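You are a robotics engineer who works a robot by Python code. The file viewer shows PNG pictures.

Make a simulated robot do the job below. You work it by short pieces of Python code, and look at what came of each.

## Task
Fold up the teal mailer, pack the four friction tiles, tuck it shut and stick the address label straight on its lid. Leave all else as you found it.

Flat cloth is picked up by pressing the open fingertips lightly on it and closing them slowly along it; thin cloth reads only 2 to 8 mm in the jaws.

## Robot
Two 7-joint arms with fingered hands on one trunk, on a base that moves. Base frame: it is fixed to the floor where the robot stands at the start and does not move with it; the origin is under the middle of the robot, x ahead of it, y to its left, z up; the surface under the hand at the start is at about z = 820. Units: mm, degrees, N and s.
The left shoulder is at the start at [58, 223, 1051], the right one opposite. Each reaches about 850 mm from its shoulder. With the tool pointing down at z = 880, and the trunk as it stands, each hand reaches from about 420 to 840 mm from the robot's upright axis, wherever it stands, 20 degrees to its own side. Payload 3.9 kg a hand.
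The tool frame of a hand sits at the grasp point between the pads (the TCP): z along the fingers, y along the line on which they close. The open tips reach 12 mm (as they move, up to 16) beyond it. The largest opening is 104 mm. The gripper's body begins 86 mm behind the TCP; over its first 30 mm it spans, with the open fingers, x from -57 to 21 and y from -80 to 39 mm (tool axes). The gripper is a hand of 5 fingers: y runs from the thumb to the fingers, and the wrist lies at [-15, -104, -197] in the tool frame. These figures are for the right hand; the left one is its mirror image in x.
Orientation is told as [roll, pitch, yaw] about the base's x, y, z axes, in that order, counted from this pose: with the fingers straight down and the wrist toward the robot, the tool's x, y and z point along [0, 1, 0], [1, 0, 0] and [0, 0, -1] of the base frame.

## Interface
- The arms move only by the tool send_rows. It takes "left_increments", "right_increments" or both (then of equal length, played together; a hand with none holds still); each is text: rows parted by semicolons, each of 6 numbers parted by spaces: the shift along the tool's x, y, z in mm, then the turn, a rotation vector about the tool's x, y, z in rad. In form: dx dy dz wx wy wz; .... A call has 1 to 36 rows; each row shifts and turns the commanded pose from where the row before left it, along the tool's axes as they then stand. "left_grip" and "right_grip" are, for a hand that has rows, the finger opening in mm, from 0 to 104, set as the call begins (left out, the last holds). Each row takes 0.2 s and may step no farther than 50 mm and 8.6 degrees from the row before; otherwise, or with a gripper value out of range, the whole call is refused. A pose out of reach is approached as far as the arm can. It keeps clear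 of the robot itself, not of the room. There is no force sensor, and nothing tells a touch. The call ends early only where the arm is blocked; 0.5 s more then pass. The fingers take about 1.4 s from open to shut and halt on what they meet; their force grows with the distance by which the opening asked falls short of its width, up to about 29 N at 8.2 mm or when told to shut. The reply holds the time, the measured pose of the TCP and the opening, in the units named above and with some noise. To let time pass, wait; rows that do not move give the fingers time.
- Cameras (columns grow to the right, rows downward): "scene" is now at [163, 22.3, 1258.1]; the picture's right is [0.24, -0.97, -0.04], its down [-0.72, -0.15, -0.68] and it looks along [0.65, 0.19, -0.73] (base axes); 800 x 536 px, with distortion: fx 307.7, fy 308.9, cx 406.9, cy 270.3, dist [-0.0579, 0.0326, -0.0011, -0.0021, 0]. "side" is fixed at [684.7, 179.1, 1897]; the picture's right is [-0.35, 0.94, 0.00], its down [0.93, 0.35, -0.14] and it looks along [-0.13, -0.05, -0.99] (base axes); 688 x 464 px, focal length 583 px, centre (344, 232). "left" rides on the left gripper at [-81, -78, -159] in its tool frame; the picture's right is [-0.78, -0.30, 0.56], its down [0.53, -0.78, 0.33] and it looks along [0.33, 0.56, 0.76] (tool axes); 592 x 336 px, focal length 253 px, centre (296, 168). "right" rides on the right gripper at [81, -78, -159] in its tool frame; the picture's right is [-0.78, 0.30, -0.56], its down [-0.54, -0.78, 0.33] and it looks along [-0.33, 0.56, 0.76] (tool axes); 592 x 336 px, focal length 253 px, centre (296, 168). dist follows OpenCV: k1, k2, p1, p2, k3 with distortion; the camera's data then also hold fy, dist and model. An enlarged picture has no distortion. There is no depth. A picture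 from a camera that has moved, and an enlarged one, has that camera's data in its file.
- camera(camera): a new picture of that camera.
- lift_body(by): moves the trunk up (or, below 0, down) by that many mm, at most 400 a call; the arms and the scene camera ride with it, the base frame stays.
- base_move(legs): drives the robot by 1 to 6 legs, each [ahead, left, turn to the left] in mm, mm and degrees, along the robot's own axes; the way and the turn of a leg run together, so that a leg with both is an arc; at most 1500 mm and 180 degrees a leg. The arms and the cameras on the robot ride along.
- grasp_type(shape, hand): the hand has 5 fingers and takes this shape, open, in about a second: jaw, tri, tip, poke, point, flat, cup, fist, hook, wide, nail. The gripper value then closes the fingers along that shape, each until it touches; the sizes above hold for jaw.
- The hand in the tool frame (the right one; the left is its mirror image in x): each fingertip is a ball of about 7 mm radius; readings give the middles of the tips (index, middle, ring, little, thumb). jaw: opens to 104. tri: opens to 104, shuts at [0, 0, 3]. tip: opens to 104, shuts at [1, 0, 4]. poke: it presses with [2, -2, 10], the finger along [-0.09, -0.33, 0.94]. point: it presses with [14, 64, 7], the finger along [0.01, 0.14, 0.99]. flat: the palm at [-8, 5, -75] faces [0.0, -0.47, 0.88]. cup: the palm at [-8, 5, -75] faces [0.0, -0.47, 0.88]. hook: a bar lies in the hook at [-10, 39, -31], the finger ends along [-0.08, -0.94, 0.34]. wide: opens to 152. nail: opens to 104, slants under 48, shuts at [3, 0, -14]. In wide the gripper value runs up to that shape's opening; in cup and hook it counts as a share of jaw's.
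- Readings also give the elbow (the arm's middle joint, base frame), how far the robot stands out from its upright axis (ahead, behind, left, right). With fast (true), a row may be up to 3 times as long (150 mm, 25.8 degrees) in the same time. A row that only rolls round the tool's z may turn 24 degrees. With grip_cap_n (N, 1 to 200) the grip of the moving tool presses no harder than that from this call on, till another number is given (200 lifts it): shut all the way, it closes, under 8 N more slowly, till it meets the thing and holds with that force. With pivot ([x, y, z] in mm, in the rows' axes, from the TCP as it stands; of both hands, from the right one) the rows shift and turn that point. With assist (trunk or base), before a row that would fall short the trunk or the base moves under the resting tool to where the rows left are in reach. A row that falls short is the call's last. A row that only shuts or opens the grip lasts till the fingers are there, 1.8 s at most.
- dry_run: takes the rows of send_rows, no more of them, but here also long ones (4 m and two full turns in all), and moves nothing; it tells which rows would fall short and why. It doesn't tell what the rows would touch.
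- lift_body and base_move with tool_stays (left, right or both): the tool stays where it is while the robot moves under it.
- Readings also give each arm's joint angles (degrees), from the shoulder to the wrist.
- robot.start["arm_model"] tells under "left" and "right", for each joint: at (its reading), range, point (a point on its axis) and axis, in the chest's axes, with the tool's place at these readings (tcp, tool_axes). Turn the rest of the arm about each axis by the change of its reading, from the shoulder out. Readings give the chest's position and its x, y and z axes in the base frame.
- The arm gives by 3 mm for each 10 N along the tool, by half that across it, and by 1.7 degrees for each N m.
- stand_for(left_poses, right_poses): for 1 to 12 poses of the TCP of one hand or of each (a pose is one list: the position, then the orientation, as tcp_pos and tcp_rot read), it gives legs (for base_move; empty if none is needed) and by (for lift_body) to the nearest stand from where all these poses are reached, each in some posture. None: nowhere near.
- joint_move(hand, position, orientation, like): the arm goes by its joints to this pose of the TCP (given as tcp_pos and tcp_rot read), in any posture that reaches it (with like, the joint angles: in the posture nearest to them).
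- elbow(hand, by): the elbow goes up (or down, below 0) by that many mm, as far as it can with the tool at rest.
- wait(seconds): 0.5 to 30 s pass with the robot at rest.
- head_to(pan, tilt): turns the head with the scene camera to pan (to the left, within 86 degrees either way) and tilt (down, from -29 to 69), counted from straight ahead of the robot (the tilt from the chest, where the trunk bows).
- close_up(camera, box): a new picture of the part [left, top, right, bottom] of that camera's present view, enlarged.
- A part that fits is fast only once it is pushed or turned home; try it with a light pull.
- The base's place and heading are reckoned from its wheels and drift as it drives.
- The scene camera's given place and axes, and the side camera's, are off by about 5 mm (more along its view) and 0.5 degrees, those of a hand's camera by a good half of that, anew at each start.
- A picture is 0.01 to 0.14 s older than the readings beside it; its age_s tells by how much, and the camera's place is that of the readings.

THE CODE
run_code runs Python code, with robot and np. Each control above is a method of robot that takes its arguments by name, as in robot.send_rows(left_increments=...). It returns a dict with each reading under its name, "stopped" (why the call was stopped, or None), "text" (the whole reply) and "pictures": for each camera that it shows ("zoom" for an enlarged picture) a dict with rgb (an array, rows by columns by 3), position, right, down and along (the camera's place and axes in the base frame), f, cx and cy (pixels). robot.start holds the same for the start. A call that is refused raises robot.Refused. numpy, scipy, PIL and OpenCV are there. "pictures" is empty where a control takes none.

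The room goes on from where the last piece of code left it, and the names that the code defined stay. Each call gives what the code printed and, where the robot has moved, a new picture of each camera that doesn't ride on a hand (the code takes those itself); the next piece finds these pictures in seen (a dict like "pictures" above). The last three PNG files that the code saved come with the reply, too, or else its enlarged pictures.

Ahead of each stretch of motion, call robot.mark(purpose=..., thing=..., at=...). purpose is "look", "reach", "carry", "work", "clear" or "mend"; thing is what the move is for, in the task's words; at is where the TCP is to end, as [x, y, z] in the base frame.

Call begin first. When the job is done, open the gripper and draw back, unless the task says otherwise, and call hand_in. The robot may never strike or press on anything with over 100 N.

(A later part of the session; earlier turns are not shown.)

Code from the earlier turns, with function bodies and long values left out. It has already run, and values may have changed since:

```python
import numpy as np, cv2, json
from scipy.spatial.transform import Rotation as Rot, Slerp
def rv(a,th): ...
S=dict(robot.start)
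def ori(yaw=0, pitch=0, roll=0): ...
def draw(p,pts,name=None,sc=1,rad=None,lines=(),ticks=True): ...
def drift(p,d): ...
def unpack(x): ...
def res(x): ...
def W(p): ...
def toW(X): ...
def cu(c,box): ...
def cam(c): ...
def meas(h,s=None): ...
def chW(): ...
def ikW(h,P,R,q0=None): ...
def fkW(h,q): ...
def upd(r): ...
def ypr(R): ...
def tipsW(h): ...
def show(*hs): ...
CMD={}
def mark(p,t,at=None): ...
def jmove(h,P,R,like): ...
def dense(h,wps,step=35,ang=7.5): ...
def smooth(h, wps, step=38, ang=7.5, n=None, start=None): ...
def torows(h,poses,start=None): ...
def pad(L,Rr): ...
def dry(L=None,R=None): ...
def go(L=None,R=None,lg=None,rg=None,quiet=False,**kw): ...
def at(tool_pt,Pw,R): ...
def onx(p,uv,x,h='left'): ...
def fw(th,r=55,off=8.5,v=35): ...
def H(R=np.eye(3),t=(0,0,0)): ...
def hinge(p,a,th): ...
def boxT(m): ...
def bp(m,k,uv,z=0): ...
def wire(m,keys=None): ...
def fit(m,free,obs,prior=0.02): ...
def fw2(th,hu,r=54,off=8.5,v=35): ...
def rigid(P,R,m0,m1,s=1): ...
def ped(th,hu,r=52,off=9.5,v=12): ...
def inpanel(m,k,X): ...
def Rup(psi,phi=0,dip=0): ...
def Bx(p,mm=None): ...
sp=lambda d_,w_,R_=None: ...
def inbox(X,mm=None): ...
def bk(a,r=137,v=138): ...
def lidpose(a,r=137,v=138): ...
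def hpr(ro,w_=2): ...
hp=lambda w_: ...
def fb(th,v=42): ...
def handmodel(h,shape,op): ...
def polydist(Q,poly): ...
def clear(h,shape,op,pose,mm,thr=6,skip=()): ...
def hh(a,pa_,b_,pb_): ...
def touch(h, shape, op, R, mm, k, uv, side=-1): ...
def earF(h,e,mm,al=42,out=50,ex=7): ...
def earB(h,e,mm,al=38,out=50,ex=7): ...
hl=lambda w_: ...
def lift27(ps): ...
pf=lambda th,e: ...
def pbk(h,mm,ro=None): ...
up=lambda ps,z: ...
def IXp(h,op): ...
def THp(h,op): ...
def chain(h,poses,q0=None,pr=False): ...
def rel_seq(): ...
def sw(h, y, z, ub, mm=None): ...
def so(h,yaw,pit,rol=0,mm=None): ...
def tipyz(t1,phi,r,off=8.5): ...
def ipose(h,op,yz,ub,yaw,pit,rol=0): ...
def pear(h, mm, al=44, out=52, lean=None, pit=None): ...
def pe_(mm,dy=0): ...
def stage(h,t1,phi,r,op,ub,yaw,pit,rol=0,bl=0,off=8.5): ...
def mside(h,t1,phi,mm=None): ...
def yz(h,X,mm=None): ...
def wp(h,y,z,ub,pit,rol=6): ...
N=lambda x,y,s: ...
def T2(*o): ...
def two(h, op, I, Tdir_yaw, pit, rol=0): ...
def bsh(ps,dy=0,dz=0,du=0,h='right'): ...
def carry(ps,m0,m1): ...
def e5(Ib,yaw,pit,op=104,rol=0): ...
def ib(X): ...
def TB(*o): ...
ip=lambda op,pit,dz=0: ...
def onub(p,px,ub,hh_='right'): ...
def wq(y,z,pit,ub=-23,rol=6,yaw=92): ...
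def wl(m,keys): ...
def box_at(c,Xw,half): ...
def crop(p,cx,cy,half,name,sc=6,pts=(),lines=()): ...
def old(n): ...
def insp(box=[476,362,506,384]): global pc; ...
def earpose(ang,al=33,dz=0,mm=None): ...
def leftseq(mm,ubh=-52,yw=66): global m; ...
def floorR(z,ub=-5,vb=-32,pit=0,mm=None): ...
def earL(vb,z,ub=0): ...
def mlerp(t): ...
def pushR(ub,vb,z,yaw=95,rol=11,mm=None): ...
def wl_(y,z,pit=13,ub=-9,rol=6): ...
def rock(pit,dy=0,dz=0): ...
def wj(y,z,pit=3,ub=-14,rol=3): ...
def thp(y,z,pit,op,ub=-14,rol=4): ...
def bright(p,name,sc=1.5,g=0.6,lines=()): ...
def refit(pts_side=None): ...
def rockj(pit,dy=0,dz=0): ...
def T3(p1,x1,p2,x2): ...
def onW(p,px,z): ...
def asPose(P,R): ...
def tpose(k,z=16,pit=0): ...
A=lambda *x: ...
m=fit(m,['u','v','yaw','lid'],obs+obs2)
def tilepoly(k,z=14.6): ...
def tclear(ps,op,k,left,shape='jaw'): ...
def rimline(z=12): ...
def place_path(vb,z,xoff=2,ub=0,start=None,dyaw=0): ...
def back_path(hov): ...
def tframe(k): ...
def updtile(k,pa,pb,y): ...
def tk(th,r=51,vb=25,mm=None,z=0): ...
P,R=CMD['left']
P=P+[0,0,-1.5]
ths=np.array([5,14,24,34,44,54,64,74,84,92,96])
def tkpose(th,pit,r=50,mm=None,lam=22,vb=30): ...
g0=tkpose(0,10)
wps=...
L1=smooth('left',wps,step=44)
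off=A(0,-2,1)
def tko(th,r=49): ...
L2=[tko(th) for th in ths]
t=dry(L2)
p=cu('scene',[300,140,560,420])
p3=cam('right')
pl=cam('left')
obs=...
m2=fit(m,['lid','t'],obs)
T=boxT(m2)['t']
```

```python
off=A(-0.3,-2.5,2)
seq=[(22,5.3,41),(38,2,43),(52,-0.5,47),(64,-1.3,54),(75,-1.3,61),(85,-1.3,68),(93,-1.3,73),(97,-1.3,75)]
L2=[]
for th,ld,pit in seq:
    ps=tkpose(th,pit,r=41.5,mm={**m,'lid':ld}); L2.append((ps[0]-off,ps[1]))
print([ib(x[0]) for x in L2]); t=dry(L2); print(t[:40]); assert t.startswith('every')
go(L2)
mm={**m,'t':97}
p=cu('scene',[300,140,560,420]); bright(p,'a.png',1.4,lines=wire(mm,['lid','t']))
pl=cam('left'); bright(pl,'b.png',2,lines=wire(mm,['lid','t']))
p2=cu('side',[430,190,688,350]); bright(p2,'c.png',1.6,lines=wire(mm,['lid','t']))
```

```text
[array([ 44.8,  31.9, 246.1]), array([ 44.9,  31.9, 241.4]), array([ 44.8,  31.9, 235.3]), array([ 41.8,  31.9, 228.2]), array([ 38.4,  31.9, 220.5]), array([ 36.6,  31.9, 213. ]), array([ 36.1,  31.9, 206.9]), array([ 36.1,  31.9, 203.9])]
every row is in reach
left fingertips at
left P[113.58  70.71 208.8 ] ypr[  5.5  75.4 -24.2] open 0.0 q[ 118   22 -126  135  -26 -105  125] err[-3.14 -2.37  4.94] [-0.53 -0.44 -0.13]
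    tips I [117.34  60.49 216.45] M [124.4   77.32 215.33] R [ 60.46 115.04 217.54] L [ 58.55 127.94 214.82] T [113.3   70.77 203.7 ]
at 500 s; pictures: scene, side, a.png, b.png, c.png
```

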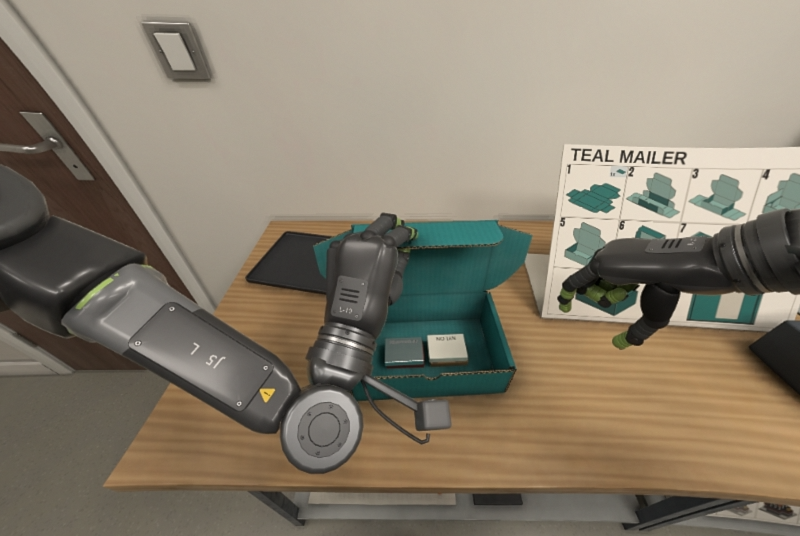

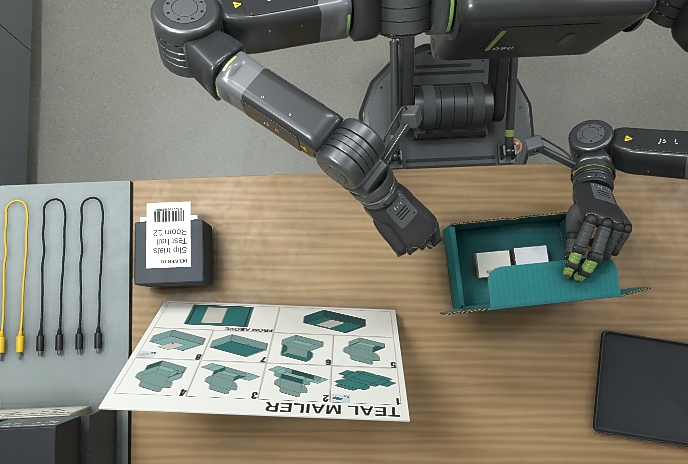

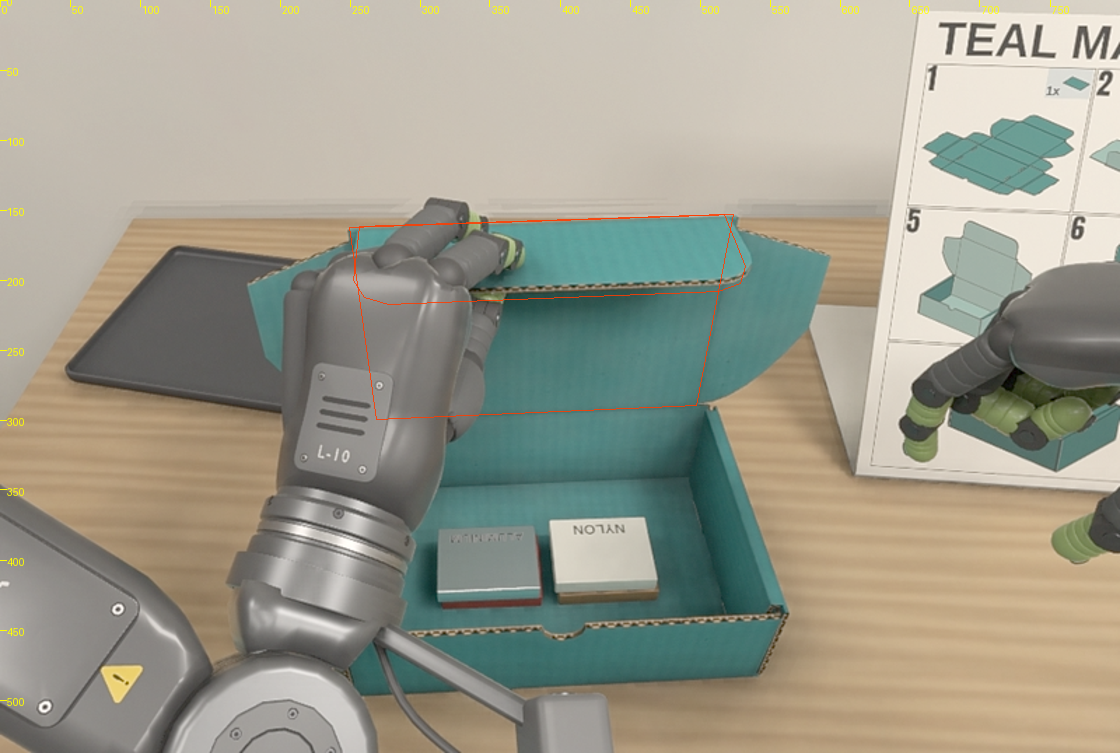

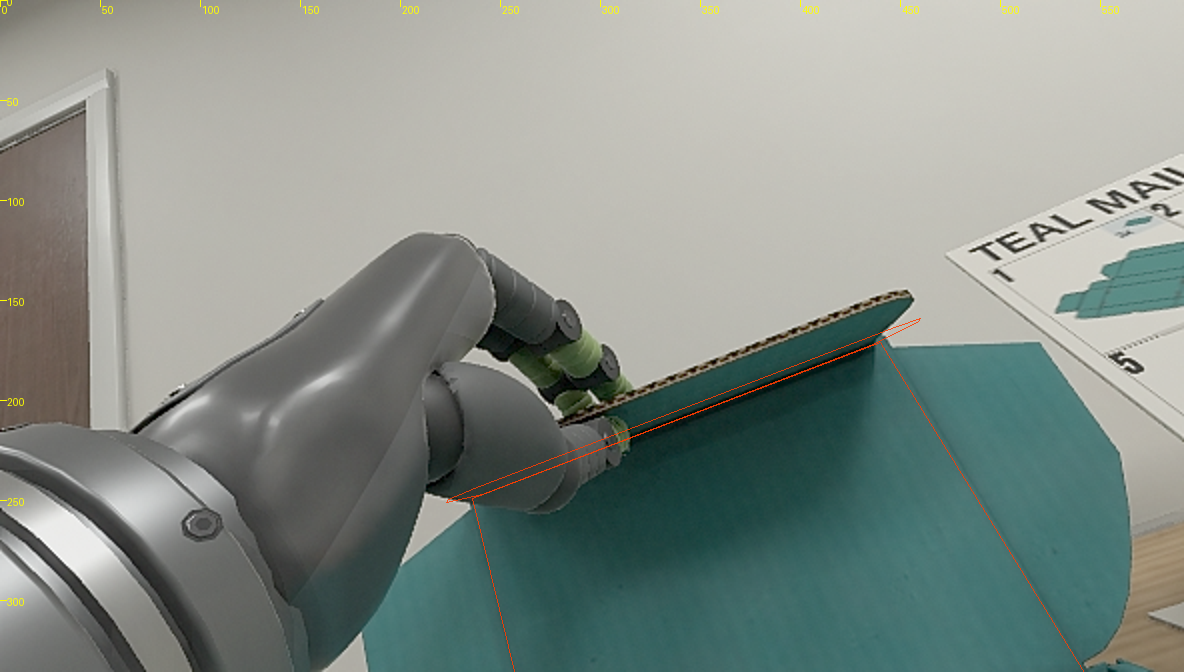

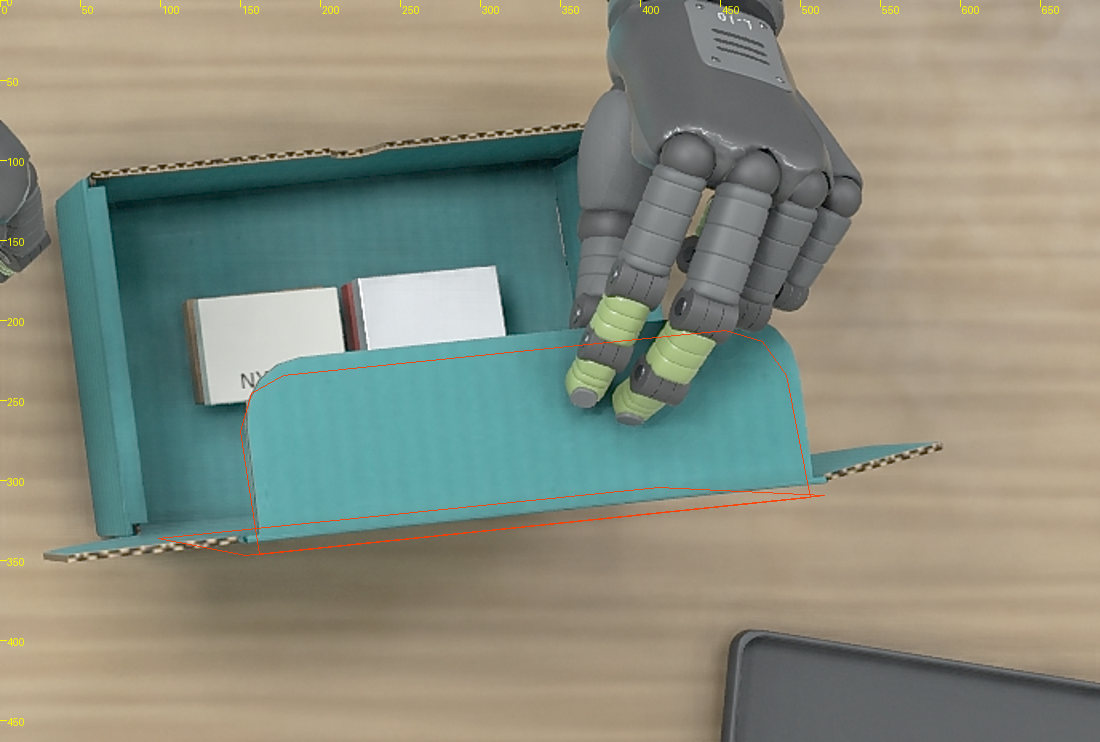

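```python
P,R=CMD['left']; ps=(P+[7,0,-5],R)
t=dry([ps]); print(t[:40]); go([ps],quiet=True)
mark('clear','tuck flap of the teal mailer',ps[0]+[-135,-20,0])
go([ps],lg=72)
def bmove(legs,**kw):
    cm={h:CMD[h] for h in CMD}; me={h:meas(h) for h in CMD}
    r=upd(robot.base_move(legs=legs,**kw)); print(r['stopped'],r['robot x, y, heading'])
    for h in CMD:
        P1,R1=meas(h); CMD[h]=(P1,R1)
    return r
assert S['left_opening']>60
bmove([[-135,-20,0]]); show()
p=cu('scene',[300,140,560,400]); bright(p,'a.png',1.6,lines=wire({**m,'t':56},['f','lid','t','wl','wr']))
p2=cu('side',[430,190,688,350]); bright(p2,'b.png',1.8,lines=wire({**m,'t':56},['f','lid','t','wl','wr']))
```

```text
every row is in reach
left fingertips at
left P[123.67  72.54 199.3 ] ypr[  3.8  74.8 -22.3] open 73.9 q[ 115   24 -125  133  -28 -102  124] err[-0.04 -0.54  0.44] [-0.09  0.19  0.01]
    tips I [136.2   63.45 242.49] M [141.49  80.42 239.3 ] R [ 78.89 113.46 203.86] L [ 75.37 125.89 203.87] T [115.02  70.83 156.5 ]
None [-63.1, 212.0, 23.3]
left P[ -9.73  51.17 199.  ] ypr[  3.7  74.6 -22.3] open 72.6 q[ 115   24 -125  133  -28 -102  124] err[0. 0. 0.] [0. 0. 0.]
    tips I [  3.02  41.88 240.68] M [  8.15  59.15 238.86] R [-54.42  92.17 203.71] L [-57.93 104.6  203.73] T [-18.54  49.46 156.23]
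right P[-100.99 -178.84  150.  ] ypr[44.9  5.   0.3] open 53.6 q[ 145   76 -117  128  104  -56    8] err[0. 0. 0.] [0. 0. 0.]
    tips I [ -76.53 -154.28  148.52] M [-100.32 -191.5   196.19] R [ -91.19 -205.61  204.03] L [ -85.   -213.89  210.37] T [-125.09 -203.54  143.97]
at 507 s; pictures: scene, side, a.png, b.png
```

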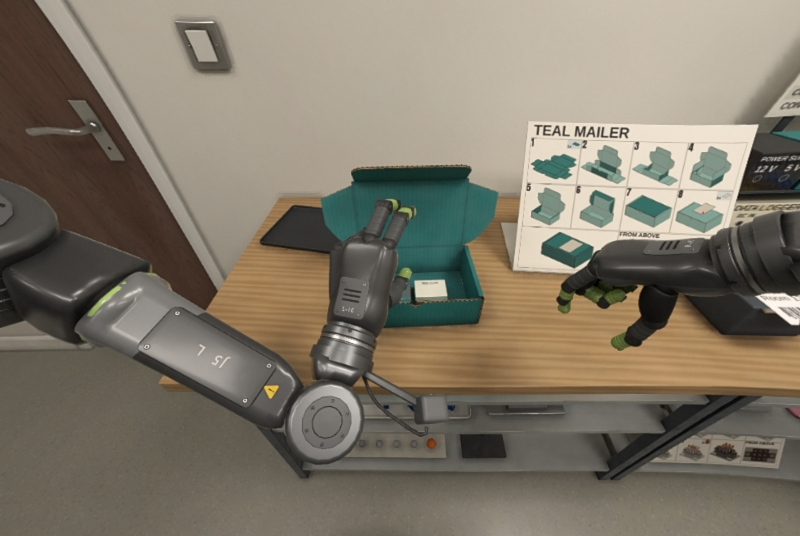

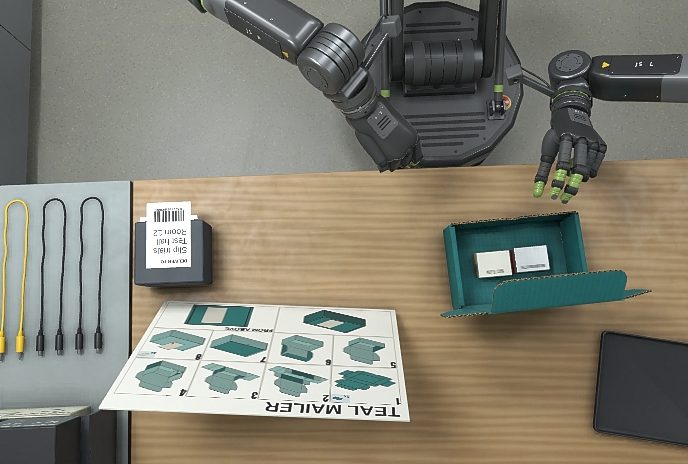

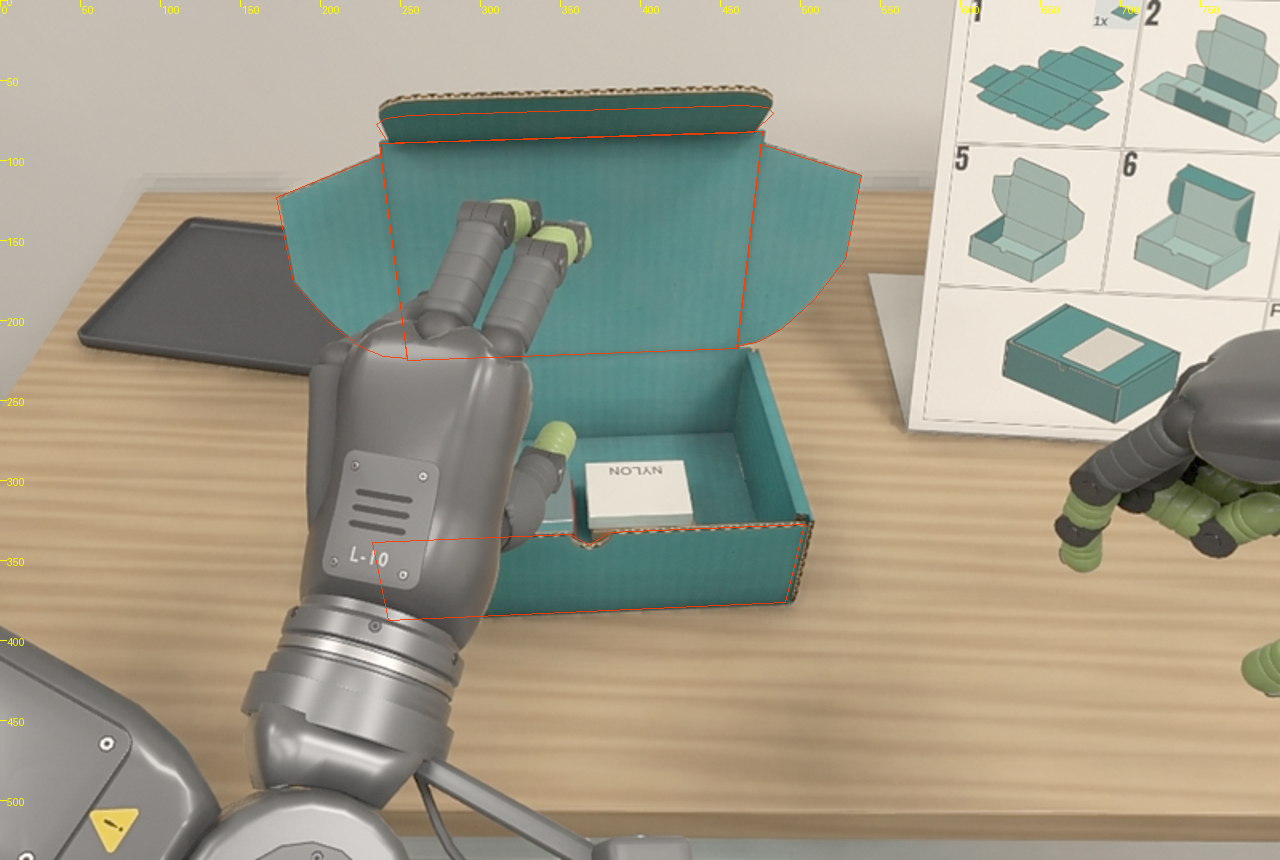

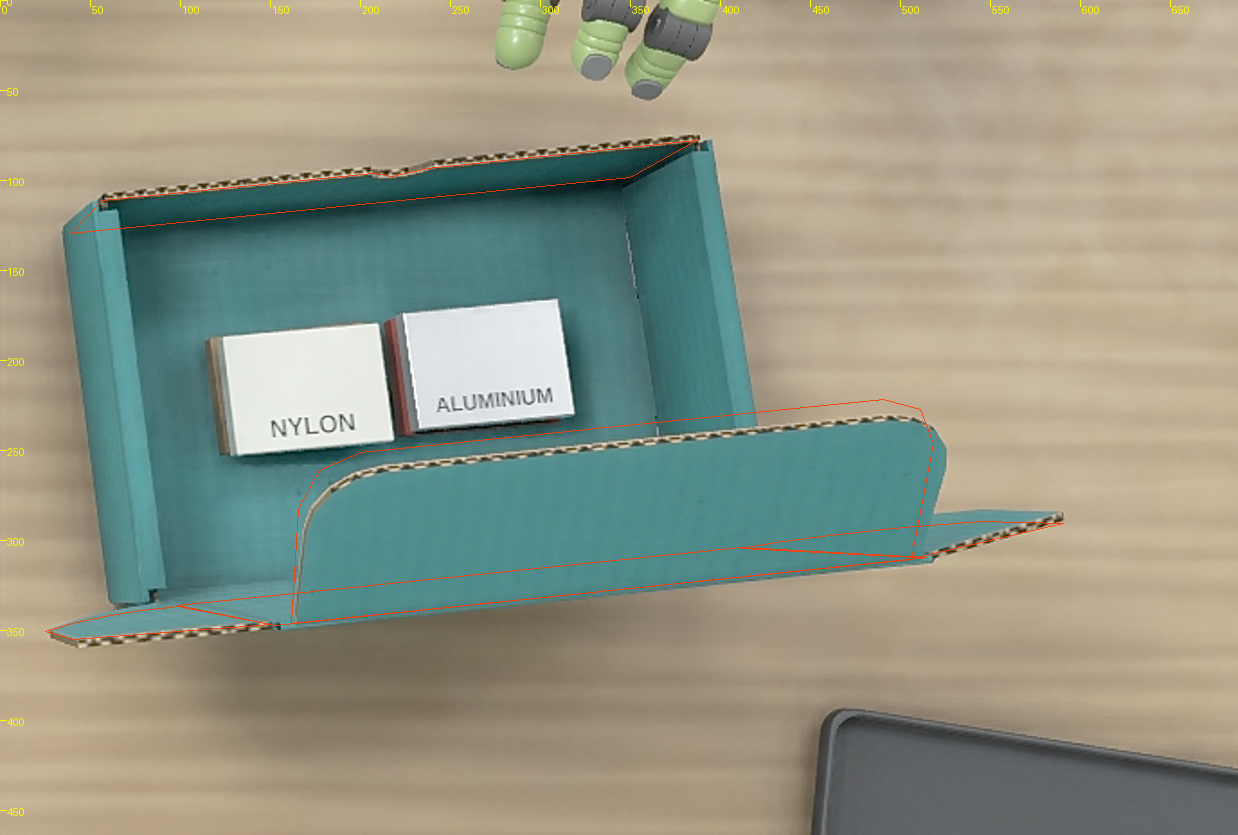

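```python
obs=[(p,'lid',(279,102),A(380,142)/1.6),(p,'lid',(279,-102),A(764,131)/1.6),(p,'wl',(252,160),A(277,198)/1.6),(p,'wr',(252,-160),A(861,176)/1.6),(p,'lid',(140,-102),A(739,348)/1.6),(p,'f',(-139,-110),A(806,521)/1.6),(p,'t',(340,-79),A(745,88)/1.6),(p,'t',(340,79),A(410,97)/1.6),
(p2,'f',(-139,110),A(699,139)/1.8),(p2,'f',(-139,-110),A(103,198)/1.8),(p2,'wl',(252,160),A(1063,517)/1.8),(p2,'wr',(252,-160),A(78,643)/1.8),(p2,'lid',(279,102),A(932,560)/1.8),(p2,'lid',(279,-102),A(278,627)/1.8),(p2,'t',(340,79),A(900,418)/1.8)]
m=fit({**m,'t':50},['u','v','yaw','lid','t','wl','wr'],obs)
PT={'left':A(-14,63.5,-0.5),'right':A(14,63.5,-0.5)}
def wori(h,yaw=-15,pit=38,rol=-13):
    s=1 if h=='left' else -1; return ori(m['yaw']+s*yaw,pit,s*rol)
R=wori('left'); f=rv([0,0,1],-m['yaw'])@R@A(0,0.14,0.99); print('heading',np.degrees(np.arctan2(f[1],f[0])),'tilt',np.degrees(np.arccos(-f[2])))
def wingC(h,th,lid,d=103,gap=0):
    s=1 if h=='left' else -1; a=np.radians(max(60-th,0))
    e=58+7.2*np.sin(a)-4.6*np.cos(a)-7*np.radians(max(th-60,0)); o=1.35+7.1*np.cos(a)+4.6*np.sin(a)
    k='wl' if s>0 else 'wr'
    return bp({**m,k:th,'lid':lid},k,(140+d,s*(102+e+gap*0.87)),-(o+gap*0.5))
def wpose(h,th,lid,gap=0,R=None,d=103): return at(PT[h],wingC(h,th,lid,d,gap),wori(h) if R is None else R)
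for h in ('left','right'):
    sq=[(0,-1.3,8),(20,-2,0),(45,-3,0),(70,-3,0),(94,-3,0),(94,20,0),(94,40,0),(94,57,0)]
    ps=[wpose(h,*x) for x in sq]
    for x,q in zip(sq,ps): print(x,ib(wingC(h,x[0],x[1],gap=x[2])),clear(h,'point',0,q,{**m,'wl':x[0],'wr':x[0],'lid':x[1]},thr=10))
    chain(h,ps,pr=True)
```

```text
{'u': 82.3, 'v': 39.1, 'yaw': 3.5, 'lid': -1.7, 't': 48.7, 'wl': 6.7, 'wr': -0.6} res [0.59 0.91 0.67 0.49 1.32 2.   0.67 0.65 0.83 0.56 0.51 1.19 1.17 0.54 1.13]
heading -32.54932032555794 tilt 47.62785172527862
(0, -1.3, 8) [ 92.  170.9 171.2] wl:I7(z-11)
(20, -2, 0) [ 69.3 160.9 172.5] wl:I-0(z-6)
(45, -3, 0) [ 49.7 147.8 174.3] wl:I0(z-6)
(70, -3, 0) [ 36.2 127.8 175.3] wl:I0
(94, -3, 0) [ 32.6 107.  175.6] wl:I0
(94, 20, 0) [ -5.8 107.  151. ] wl:I0
(94, 40, 0) [-29.  107.  118.8] wl:I0
(94, 57, 0) [-39.1 107.   86.5] wl:I0 l2:I9 l3:I9
[120. 238. 129.] [-11.5  38.  -13. ] [ 134.   52. -140.  108.  -11.  -23.  133.] 0.0
[ 98. 227. 131.] [-11.5  38.  -13. ] [ 137.   52. -141.  114.   -9.  -27.  132.] 0.0
[ 79. 212. 132.] [-11.5  38.  -13. ] [ 139.   52. -143.  118.   -7.  -31.  131.] 0.0
[ 66. 192. 133.] [-11.5  38.  -13. ] [ 139.   49. -142.  122.   -5.  -35.  131.] 0.0
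[ 64. 171. 134.] [-11.5  38.  -13. ] [ 138.   46. -141.  122.   -3.  -39.  132.] 0.0
[ 26. 168. 109.] [-11.5  38.  -13. ] [ 136.   49. -142.  130.   -7.  -46.  131.] 0.0
[  3. 167.  77.] [-11.5  38.  -13. ] [ 130.   50. -143.  134.  -13.  -52.  132.] 0.0
[ -7. 166.  45.] [-11.5  38.  -13. ] [ 124.   49. -143.  134.  -19.  -56.  134.] 0.0
(0, -1.3, 8) [  92.  -170.9  171.2] wr:I7(z-11)
(20, -2, 0) [  69.3 -160.9  172.5] wr:I-0(z-6)
(45, -3, 0) [  49.7 -147.8  174.3] wr:I0(z-6)
(70, -3, 0) [  36.2 -127.8  175.3] wr:I0
(94, -3, 0) [  32.6 -107.   175.6] wr:I0
(94, 20, 0) [  -5.8 -107.   151. ] wr:I0
(94, 40, 0) [ -29.  -107.   118.8] wr:I0
(94, 57, 0) [ -39.1 -107.    86.5] wr:I0 r2:I9 r3:I9
[ 144. -154.  129.] [18.5 38.  13. ] [ 93.  59. -84. 100.  49. -19.  49.] 0.1
[ 120. -145.  131.] [18.5 38.  13. ] [ 90.  61. -81. 106.  43. -23.  55.] 0.0
[ 100. -133.  132.] [18.5 38.  13. ] [ 88.  62. -78. 111.  39. -26.  59.] 0.0
[  85. -114.  133.] [18.5 38.  13. ] [ 86.  61. -76. 115.  34. -31.  64.] 0.0
[ 80. -94. 134.] [18.5 38.  13. ] [ 85.  59. -75. 117.  31. -34.  66.] 0.0
[ 42. -96. 109.] [18.5 38.  13. ] [ 79.  63. -73. 125.  22. -36.  72.] 0.0
[ 19. -97.  77.] [18.5 38.  13. ] [ 71.  65. -72. 128.  12. -36.  78.] 0.0
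[  9. -98.  45.] [18.5 38.  13. ] [ 64.  65. -71. 128.   3. -35.  82.] 0.0
at 507 s; pictures: none, as the robot has not moved
```

```python
pre={h:wpose(h,(6.7 if h=='left' else -0.6),-1.7,gap=6) for h in PT}
def appr(h):
    s=1 if h=='left' else -1; P,R=pre[h]; f=R@A(0,0.14,0.99)
    P0,R0=CMD[h]; Rm=Slerp([0,1],Rot.from_matrix([R0,R]))(0.75).as_matrix()
    return [(P-f*62+[0,s*14,-12],Rm),(P-f*22+[0,s*4,0],R),(P,R)]
L=smooth('left',appr('left'),step=42); Rr=smooth('right',appr('right'),step=42); n=max(len(L),len(Rr))
L=smooth('left',appr('left'),n=n); Rr=smooth('right',appr('right'),n=n)
for a,b_ in zip(L,Rr): print(a[0].round(),b_[0].round(),clear('left','point',0,a,m,thr=15),'|',clear('right','point',0,b_,m,thr=15))
sq=[(10,-2),(25,-2.5),(45,-3),(70,-3),(94,-3),(94,10),(94,25),(94,40),(94,57)]
t=dry(L+[wpose('left',*x) for x in sq],Rr+[wpose('right',*x) for x in sq]); print(t[:300]); assert t.startswith('every')
mark('reach','lid wings of the teal mailer',pre['left'][0])
upd(robot.grasp_type(shape='point',hand='left')); upd(robot.grasp_type(shape='point',hand='right'))
go(L,Rr)
for h in PT: print(h,S[h+'_fingertips'],ib(tipsW(h)[0]),ib(pre[h][0]+pre[h][1]@PT[h]))
p=cu('scene',[290,140,540,330]); draw(p,W(np.array([tipsW(h)[0] for h in PT])),'a.png',sc=1.6,rad=7,lines=wire(m,['wl','wr']))
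p2=cu('side',[410,230,688,350]); draw(p2,W(np.array([tipsW(h)[0] for h in PT])),'b.png',sc=1.8,rad=7,lines=wire(m,['wl','wr']));
```

```text
[ -7.  80. 198.] [ -83. -181.  152.]  | 
[ -1. 126. 196.] [ -52. -185.  154.]  | 
[  5. 165. 193.] [ -23. -188.  156.]  | 
[ 13. 197. 190.] [   3. -190.  157.]  | 
[ 22. 223. 185.] [  27. -191.  158.]  | 
[ 32. 242. 181.] [  49. -192.  158.]  | 
[ 42. 257. 175.] [  69. -193.  159.]  | 
[ 52. 266. 170.] [  87. -193.  159.]  | 
[ 63. 271. 164.] [ 102. -193.  159.]  | 
[ 75. 271. 158.] [ 115. -189.  157.]  | 
[ 88. 258. 151.] [ 125. -174.  149.]  | 
[103. 243. 139.] [ 136. -159.  138.] wl:I9 | wr:I8
[112. 236. 130.] [ 144. -152.  129.] wl:I6(z-6) | wr:I5(z-11)
every row is in reach
left fingertips at the last pose, as now bent (base frame): [[391.0, 521.0, 890.0], [390.0, 539.0, 887.0], [313.0, 553.0, 899.0], [307.0, 564.0, 901.0], [323.0, 516.0, 836.0]]
right fingertips at the last pose, as now bent (base frame): [[494.0, 306.0, 883.0], [463.0, 251.0, 89
left P[110.52 237.1  130.4 ] ypr[-11.2  38.  -13. ] open 0.0 q[ 125   58 -125  111    5  -24  110] err[-1.44  1.16  0.81] [-0.   0.   0.3]
    tips I [154.67 214.51 170.86] M [ 76.72 266.57 169.28] R [ 77.41 282.54 168.48] L [ 78.37 295.85 169.45] T [113.88 224.92 173.17]
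right P[ 141.6  -152.16  131.  ] ypr[18.6 37.8 12.9] open 96.1 q[103  59 -97 100  42 -15  62] err[-2.17 -0.11  1.88] [-0.14  0.16  0.04]
    tips I [ 181.73 -123.45  173.6 ] M [ 111.47 -185.94  169.3 ] R [ 113.54 -201.75  168.87] L [ 117.74 -214.    170.24] T [ 143.28 -140.01  173.22]
left [[-13.8, 62.5, 0.6], [9.5, -6.7, -58.2], [24.7, -9.1, -62.6], [37.2, -9.8, -67.3], [-17.8, 30.8, -26.9]] [ 82.9 170.7 170.9] [ 84.3 169.2 171.5]
right [[15.1, 63.4, -1.4], [-9.7, -7.6, -58.0], [-24.6, -10.3, -63.0], [-37.0, -9.4, -66.9], [17.4, 30.2, -26.8]] [  89.3 -168.3  173.6] [  92.4 -169.1  171.1]
at 513 s; pictures: scene, side, a.png, b.png
```

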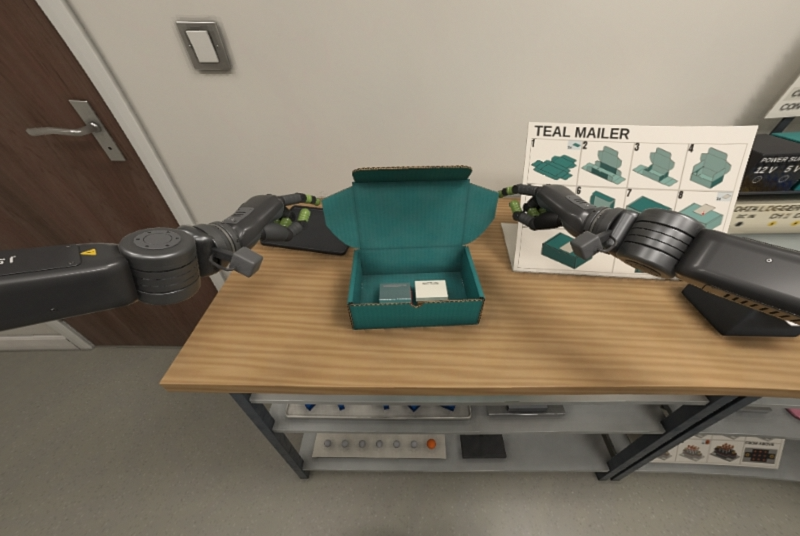

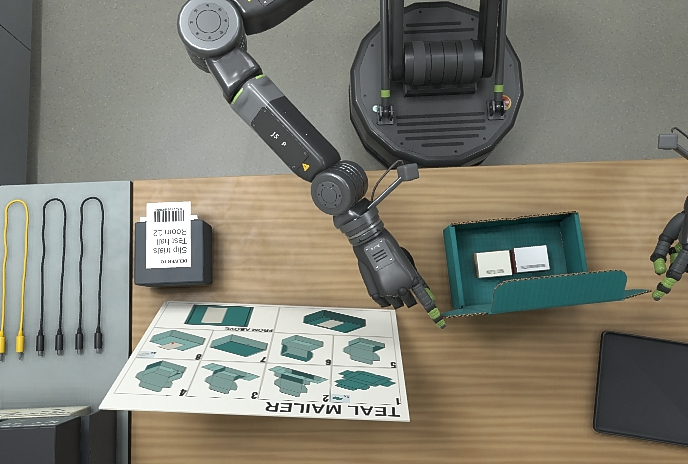

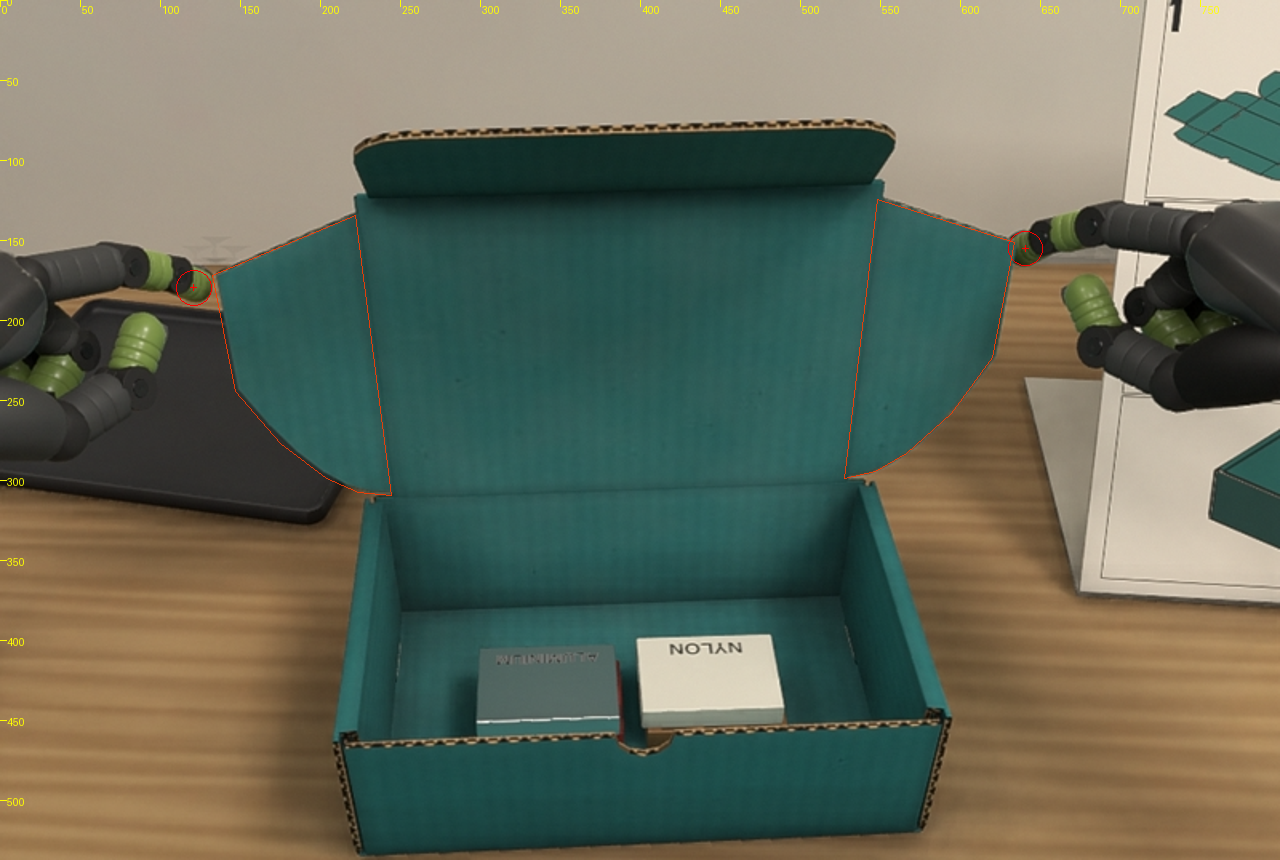

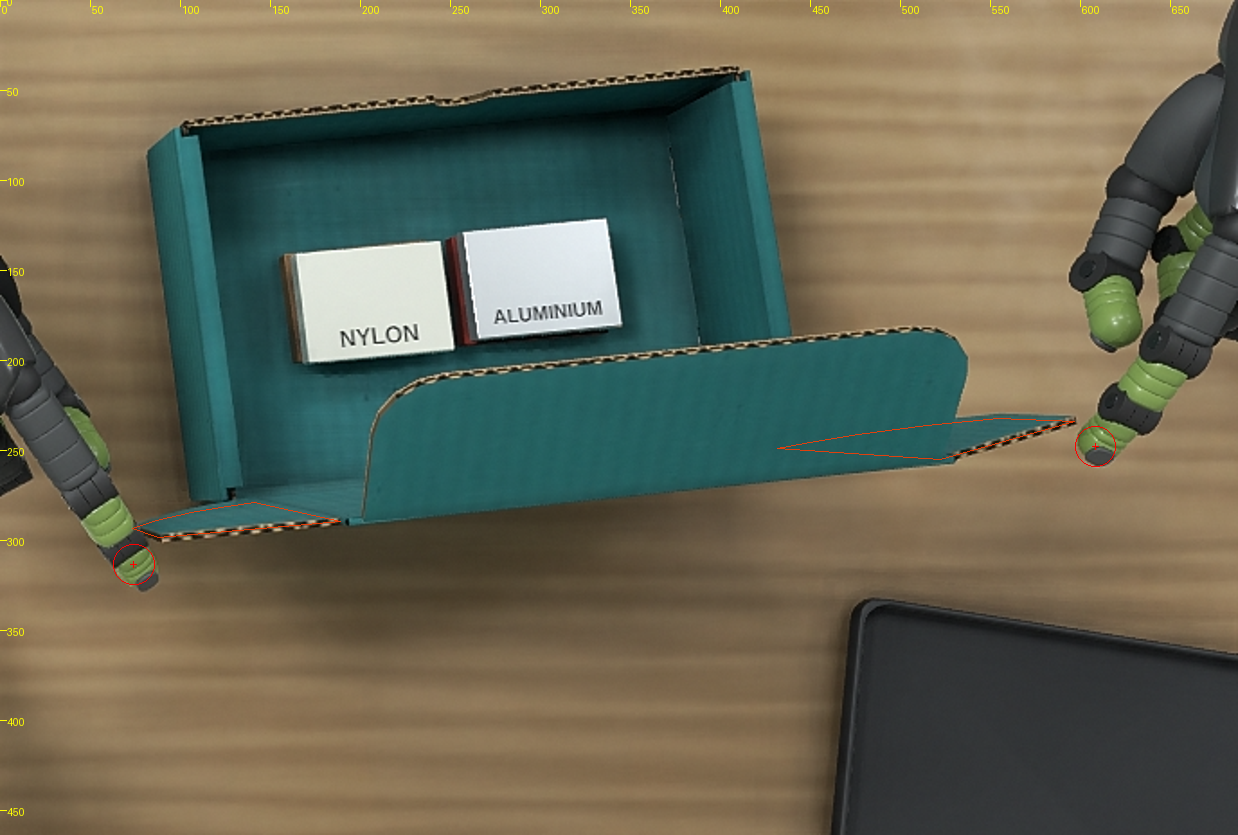

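```python
for h in PT: CMD[h]=(meas(h)[0],CMD[h][1])
PT={'left':A(-13.9,62.8,0.2),'right':A(14.6,63.4,-1.0)}
sqL=[(6.7,-1.7,1.5),(12,-2,-0.3),(20,-2.3,-0.5),(32,-2.8,-0.5),(46,-3.2,-0.3)]
sqR=[(0,-1.7,1.5),(9,-2,-0.3),(20,-2.3,-0.5),(32,-2.8,-0.5),(46,-3.2,-0.3)]
L=[wpose('left',*x,d=99) for x in sqL]; Rr=[wpose('right',*x,d=99) for x in sqR]
mark('work','lid wings of the teal mailer',wpose('left',94,57)[0]); go(L,Rr)
mm={**m,'wl':46,'wr':46,'lid':-3.2}
p=cu('scene',[290,140,540,330]); draw(p,W(np.array([tipsW(h)[0] for h in PT])),'a.png',sc=1.6,rad=7,lines=wire(mm,['wl','wr','lid']))
p2=cu('side',[410,200,688,350]); draw(p2,W(np.array([tipsW(h)[0] for h in PT])),'b.png',sc=1.8,rad=7,lines=wire(mm,['wl','wr','lid']));
```

```text
left P[ 79.45 215.34 130.8 ] ypr[-10.3  38.2 -13.5] open 95.9 q[ 125   59 -124  119    5  -32  110] err[1.11 3.85 1.37] [-0.42 -0.12  0.89]
    tips I [123.63 197.1  171.03] M [ 45.27 244.75 169.39] R [ 45.8  260.72 168.48] L [ 46.62 274.04 169.34] T [ 82.85 203.51 173.67]
right P[ 102.73 -136.25  128.2 ] ypr[17.5 37.9 13.5] open 96.1 q[ 95  63 -88 111  32 -23  69] err[ 2.89 -3.49  0.19] [ 0.34  0.22 -0.69]
    tips I [ 145.09 -112.3   167.81] M [  72.2  -169.97  166.25] R [  74.07 -185.79  165.68] L [  78.12 -198.11  166.94] T [ 104.6  -124.48  170.52]
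at 515 s; pictures: scene, side, a.png, b.png
```

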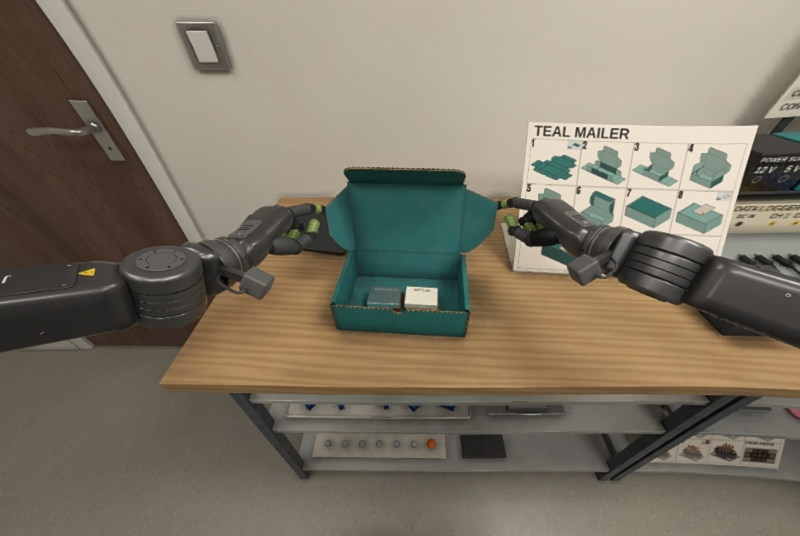

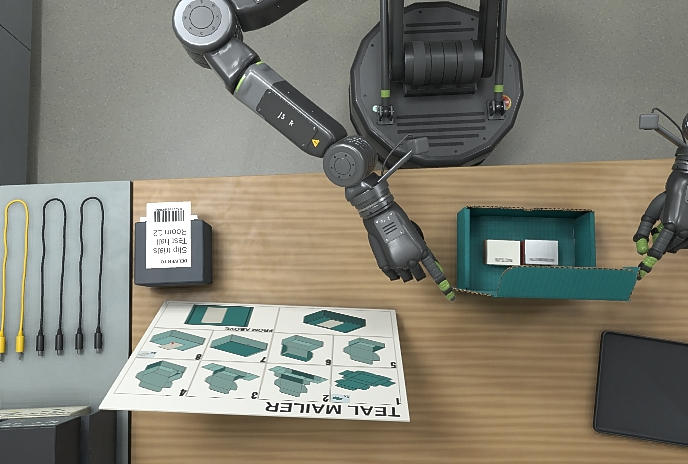

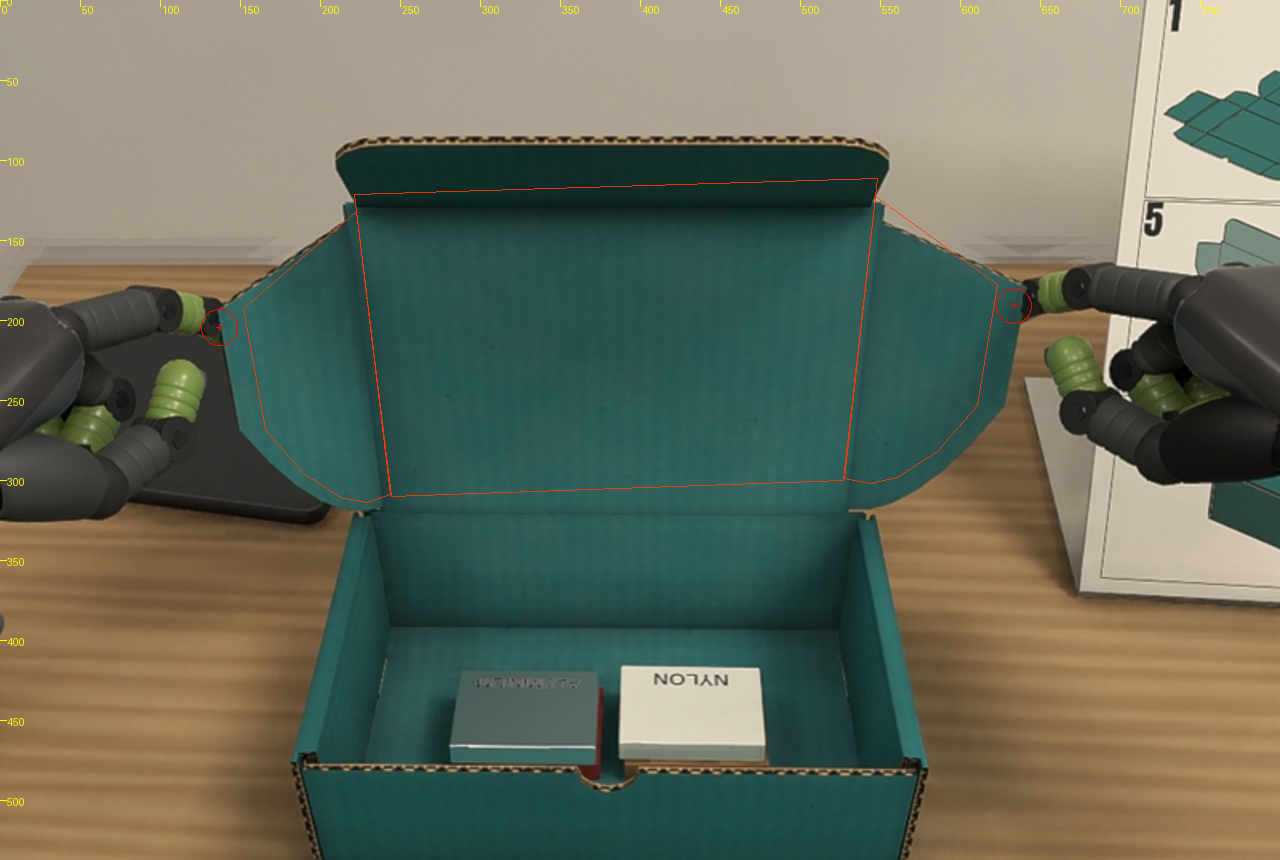

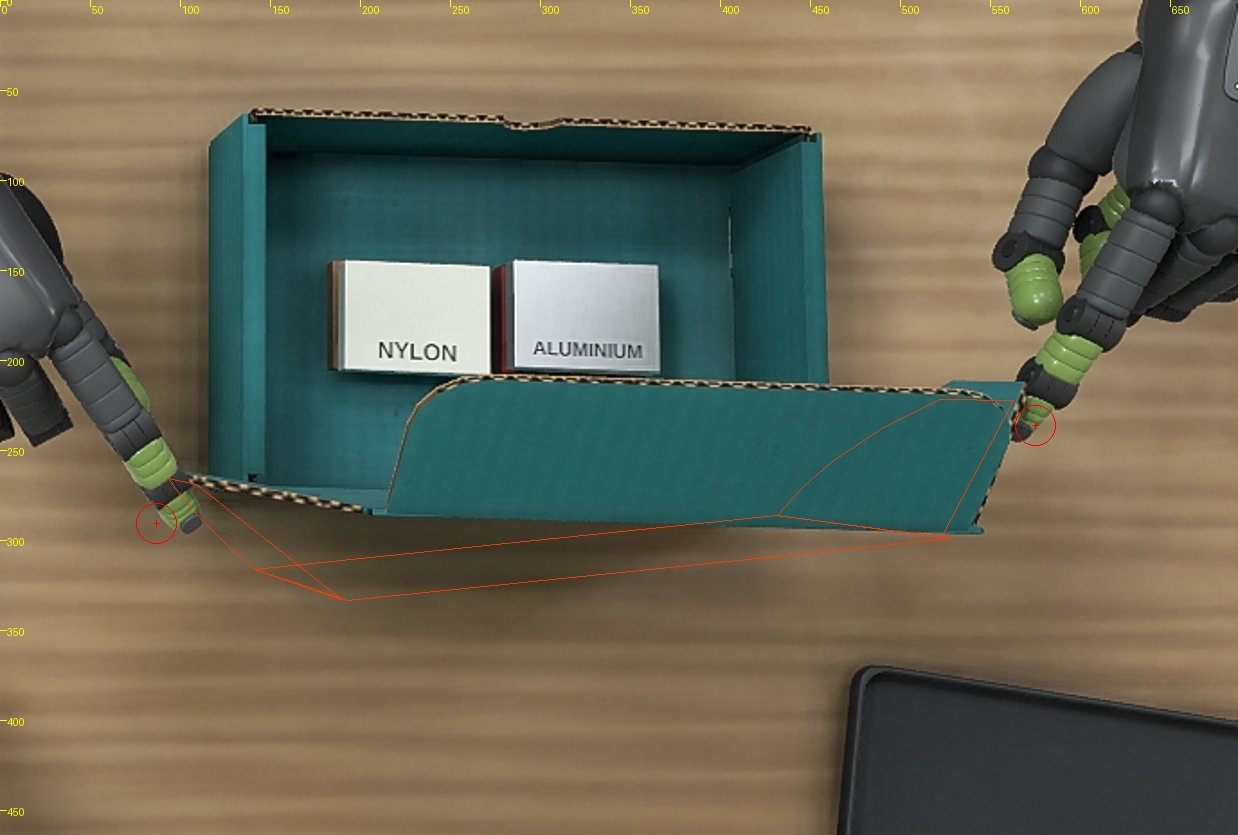

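```python
p=cu('scene',[290,140,540,350]); bright(p,'a.png',1.6)
p2=cu('side',[410,200,688,350]); bright(p2,'b.png',1.8)
pr_=cam('right'); bright(pr_,'c.png',2)
r=robot.camera(camera='left'); print({k:v for k,v in r.items() if k!='pictures'}.keys())
```

```text
dict_keys(['stopped', 'text', 'taken'])
at 515 s; pictures: a.png, b.png, c.png
```

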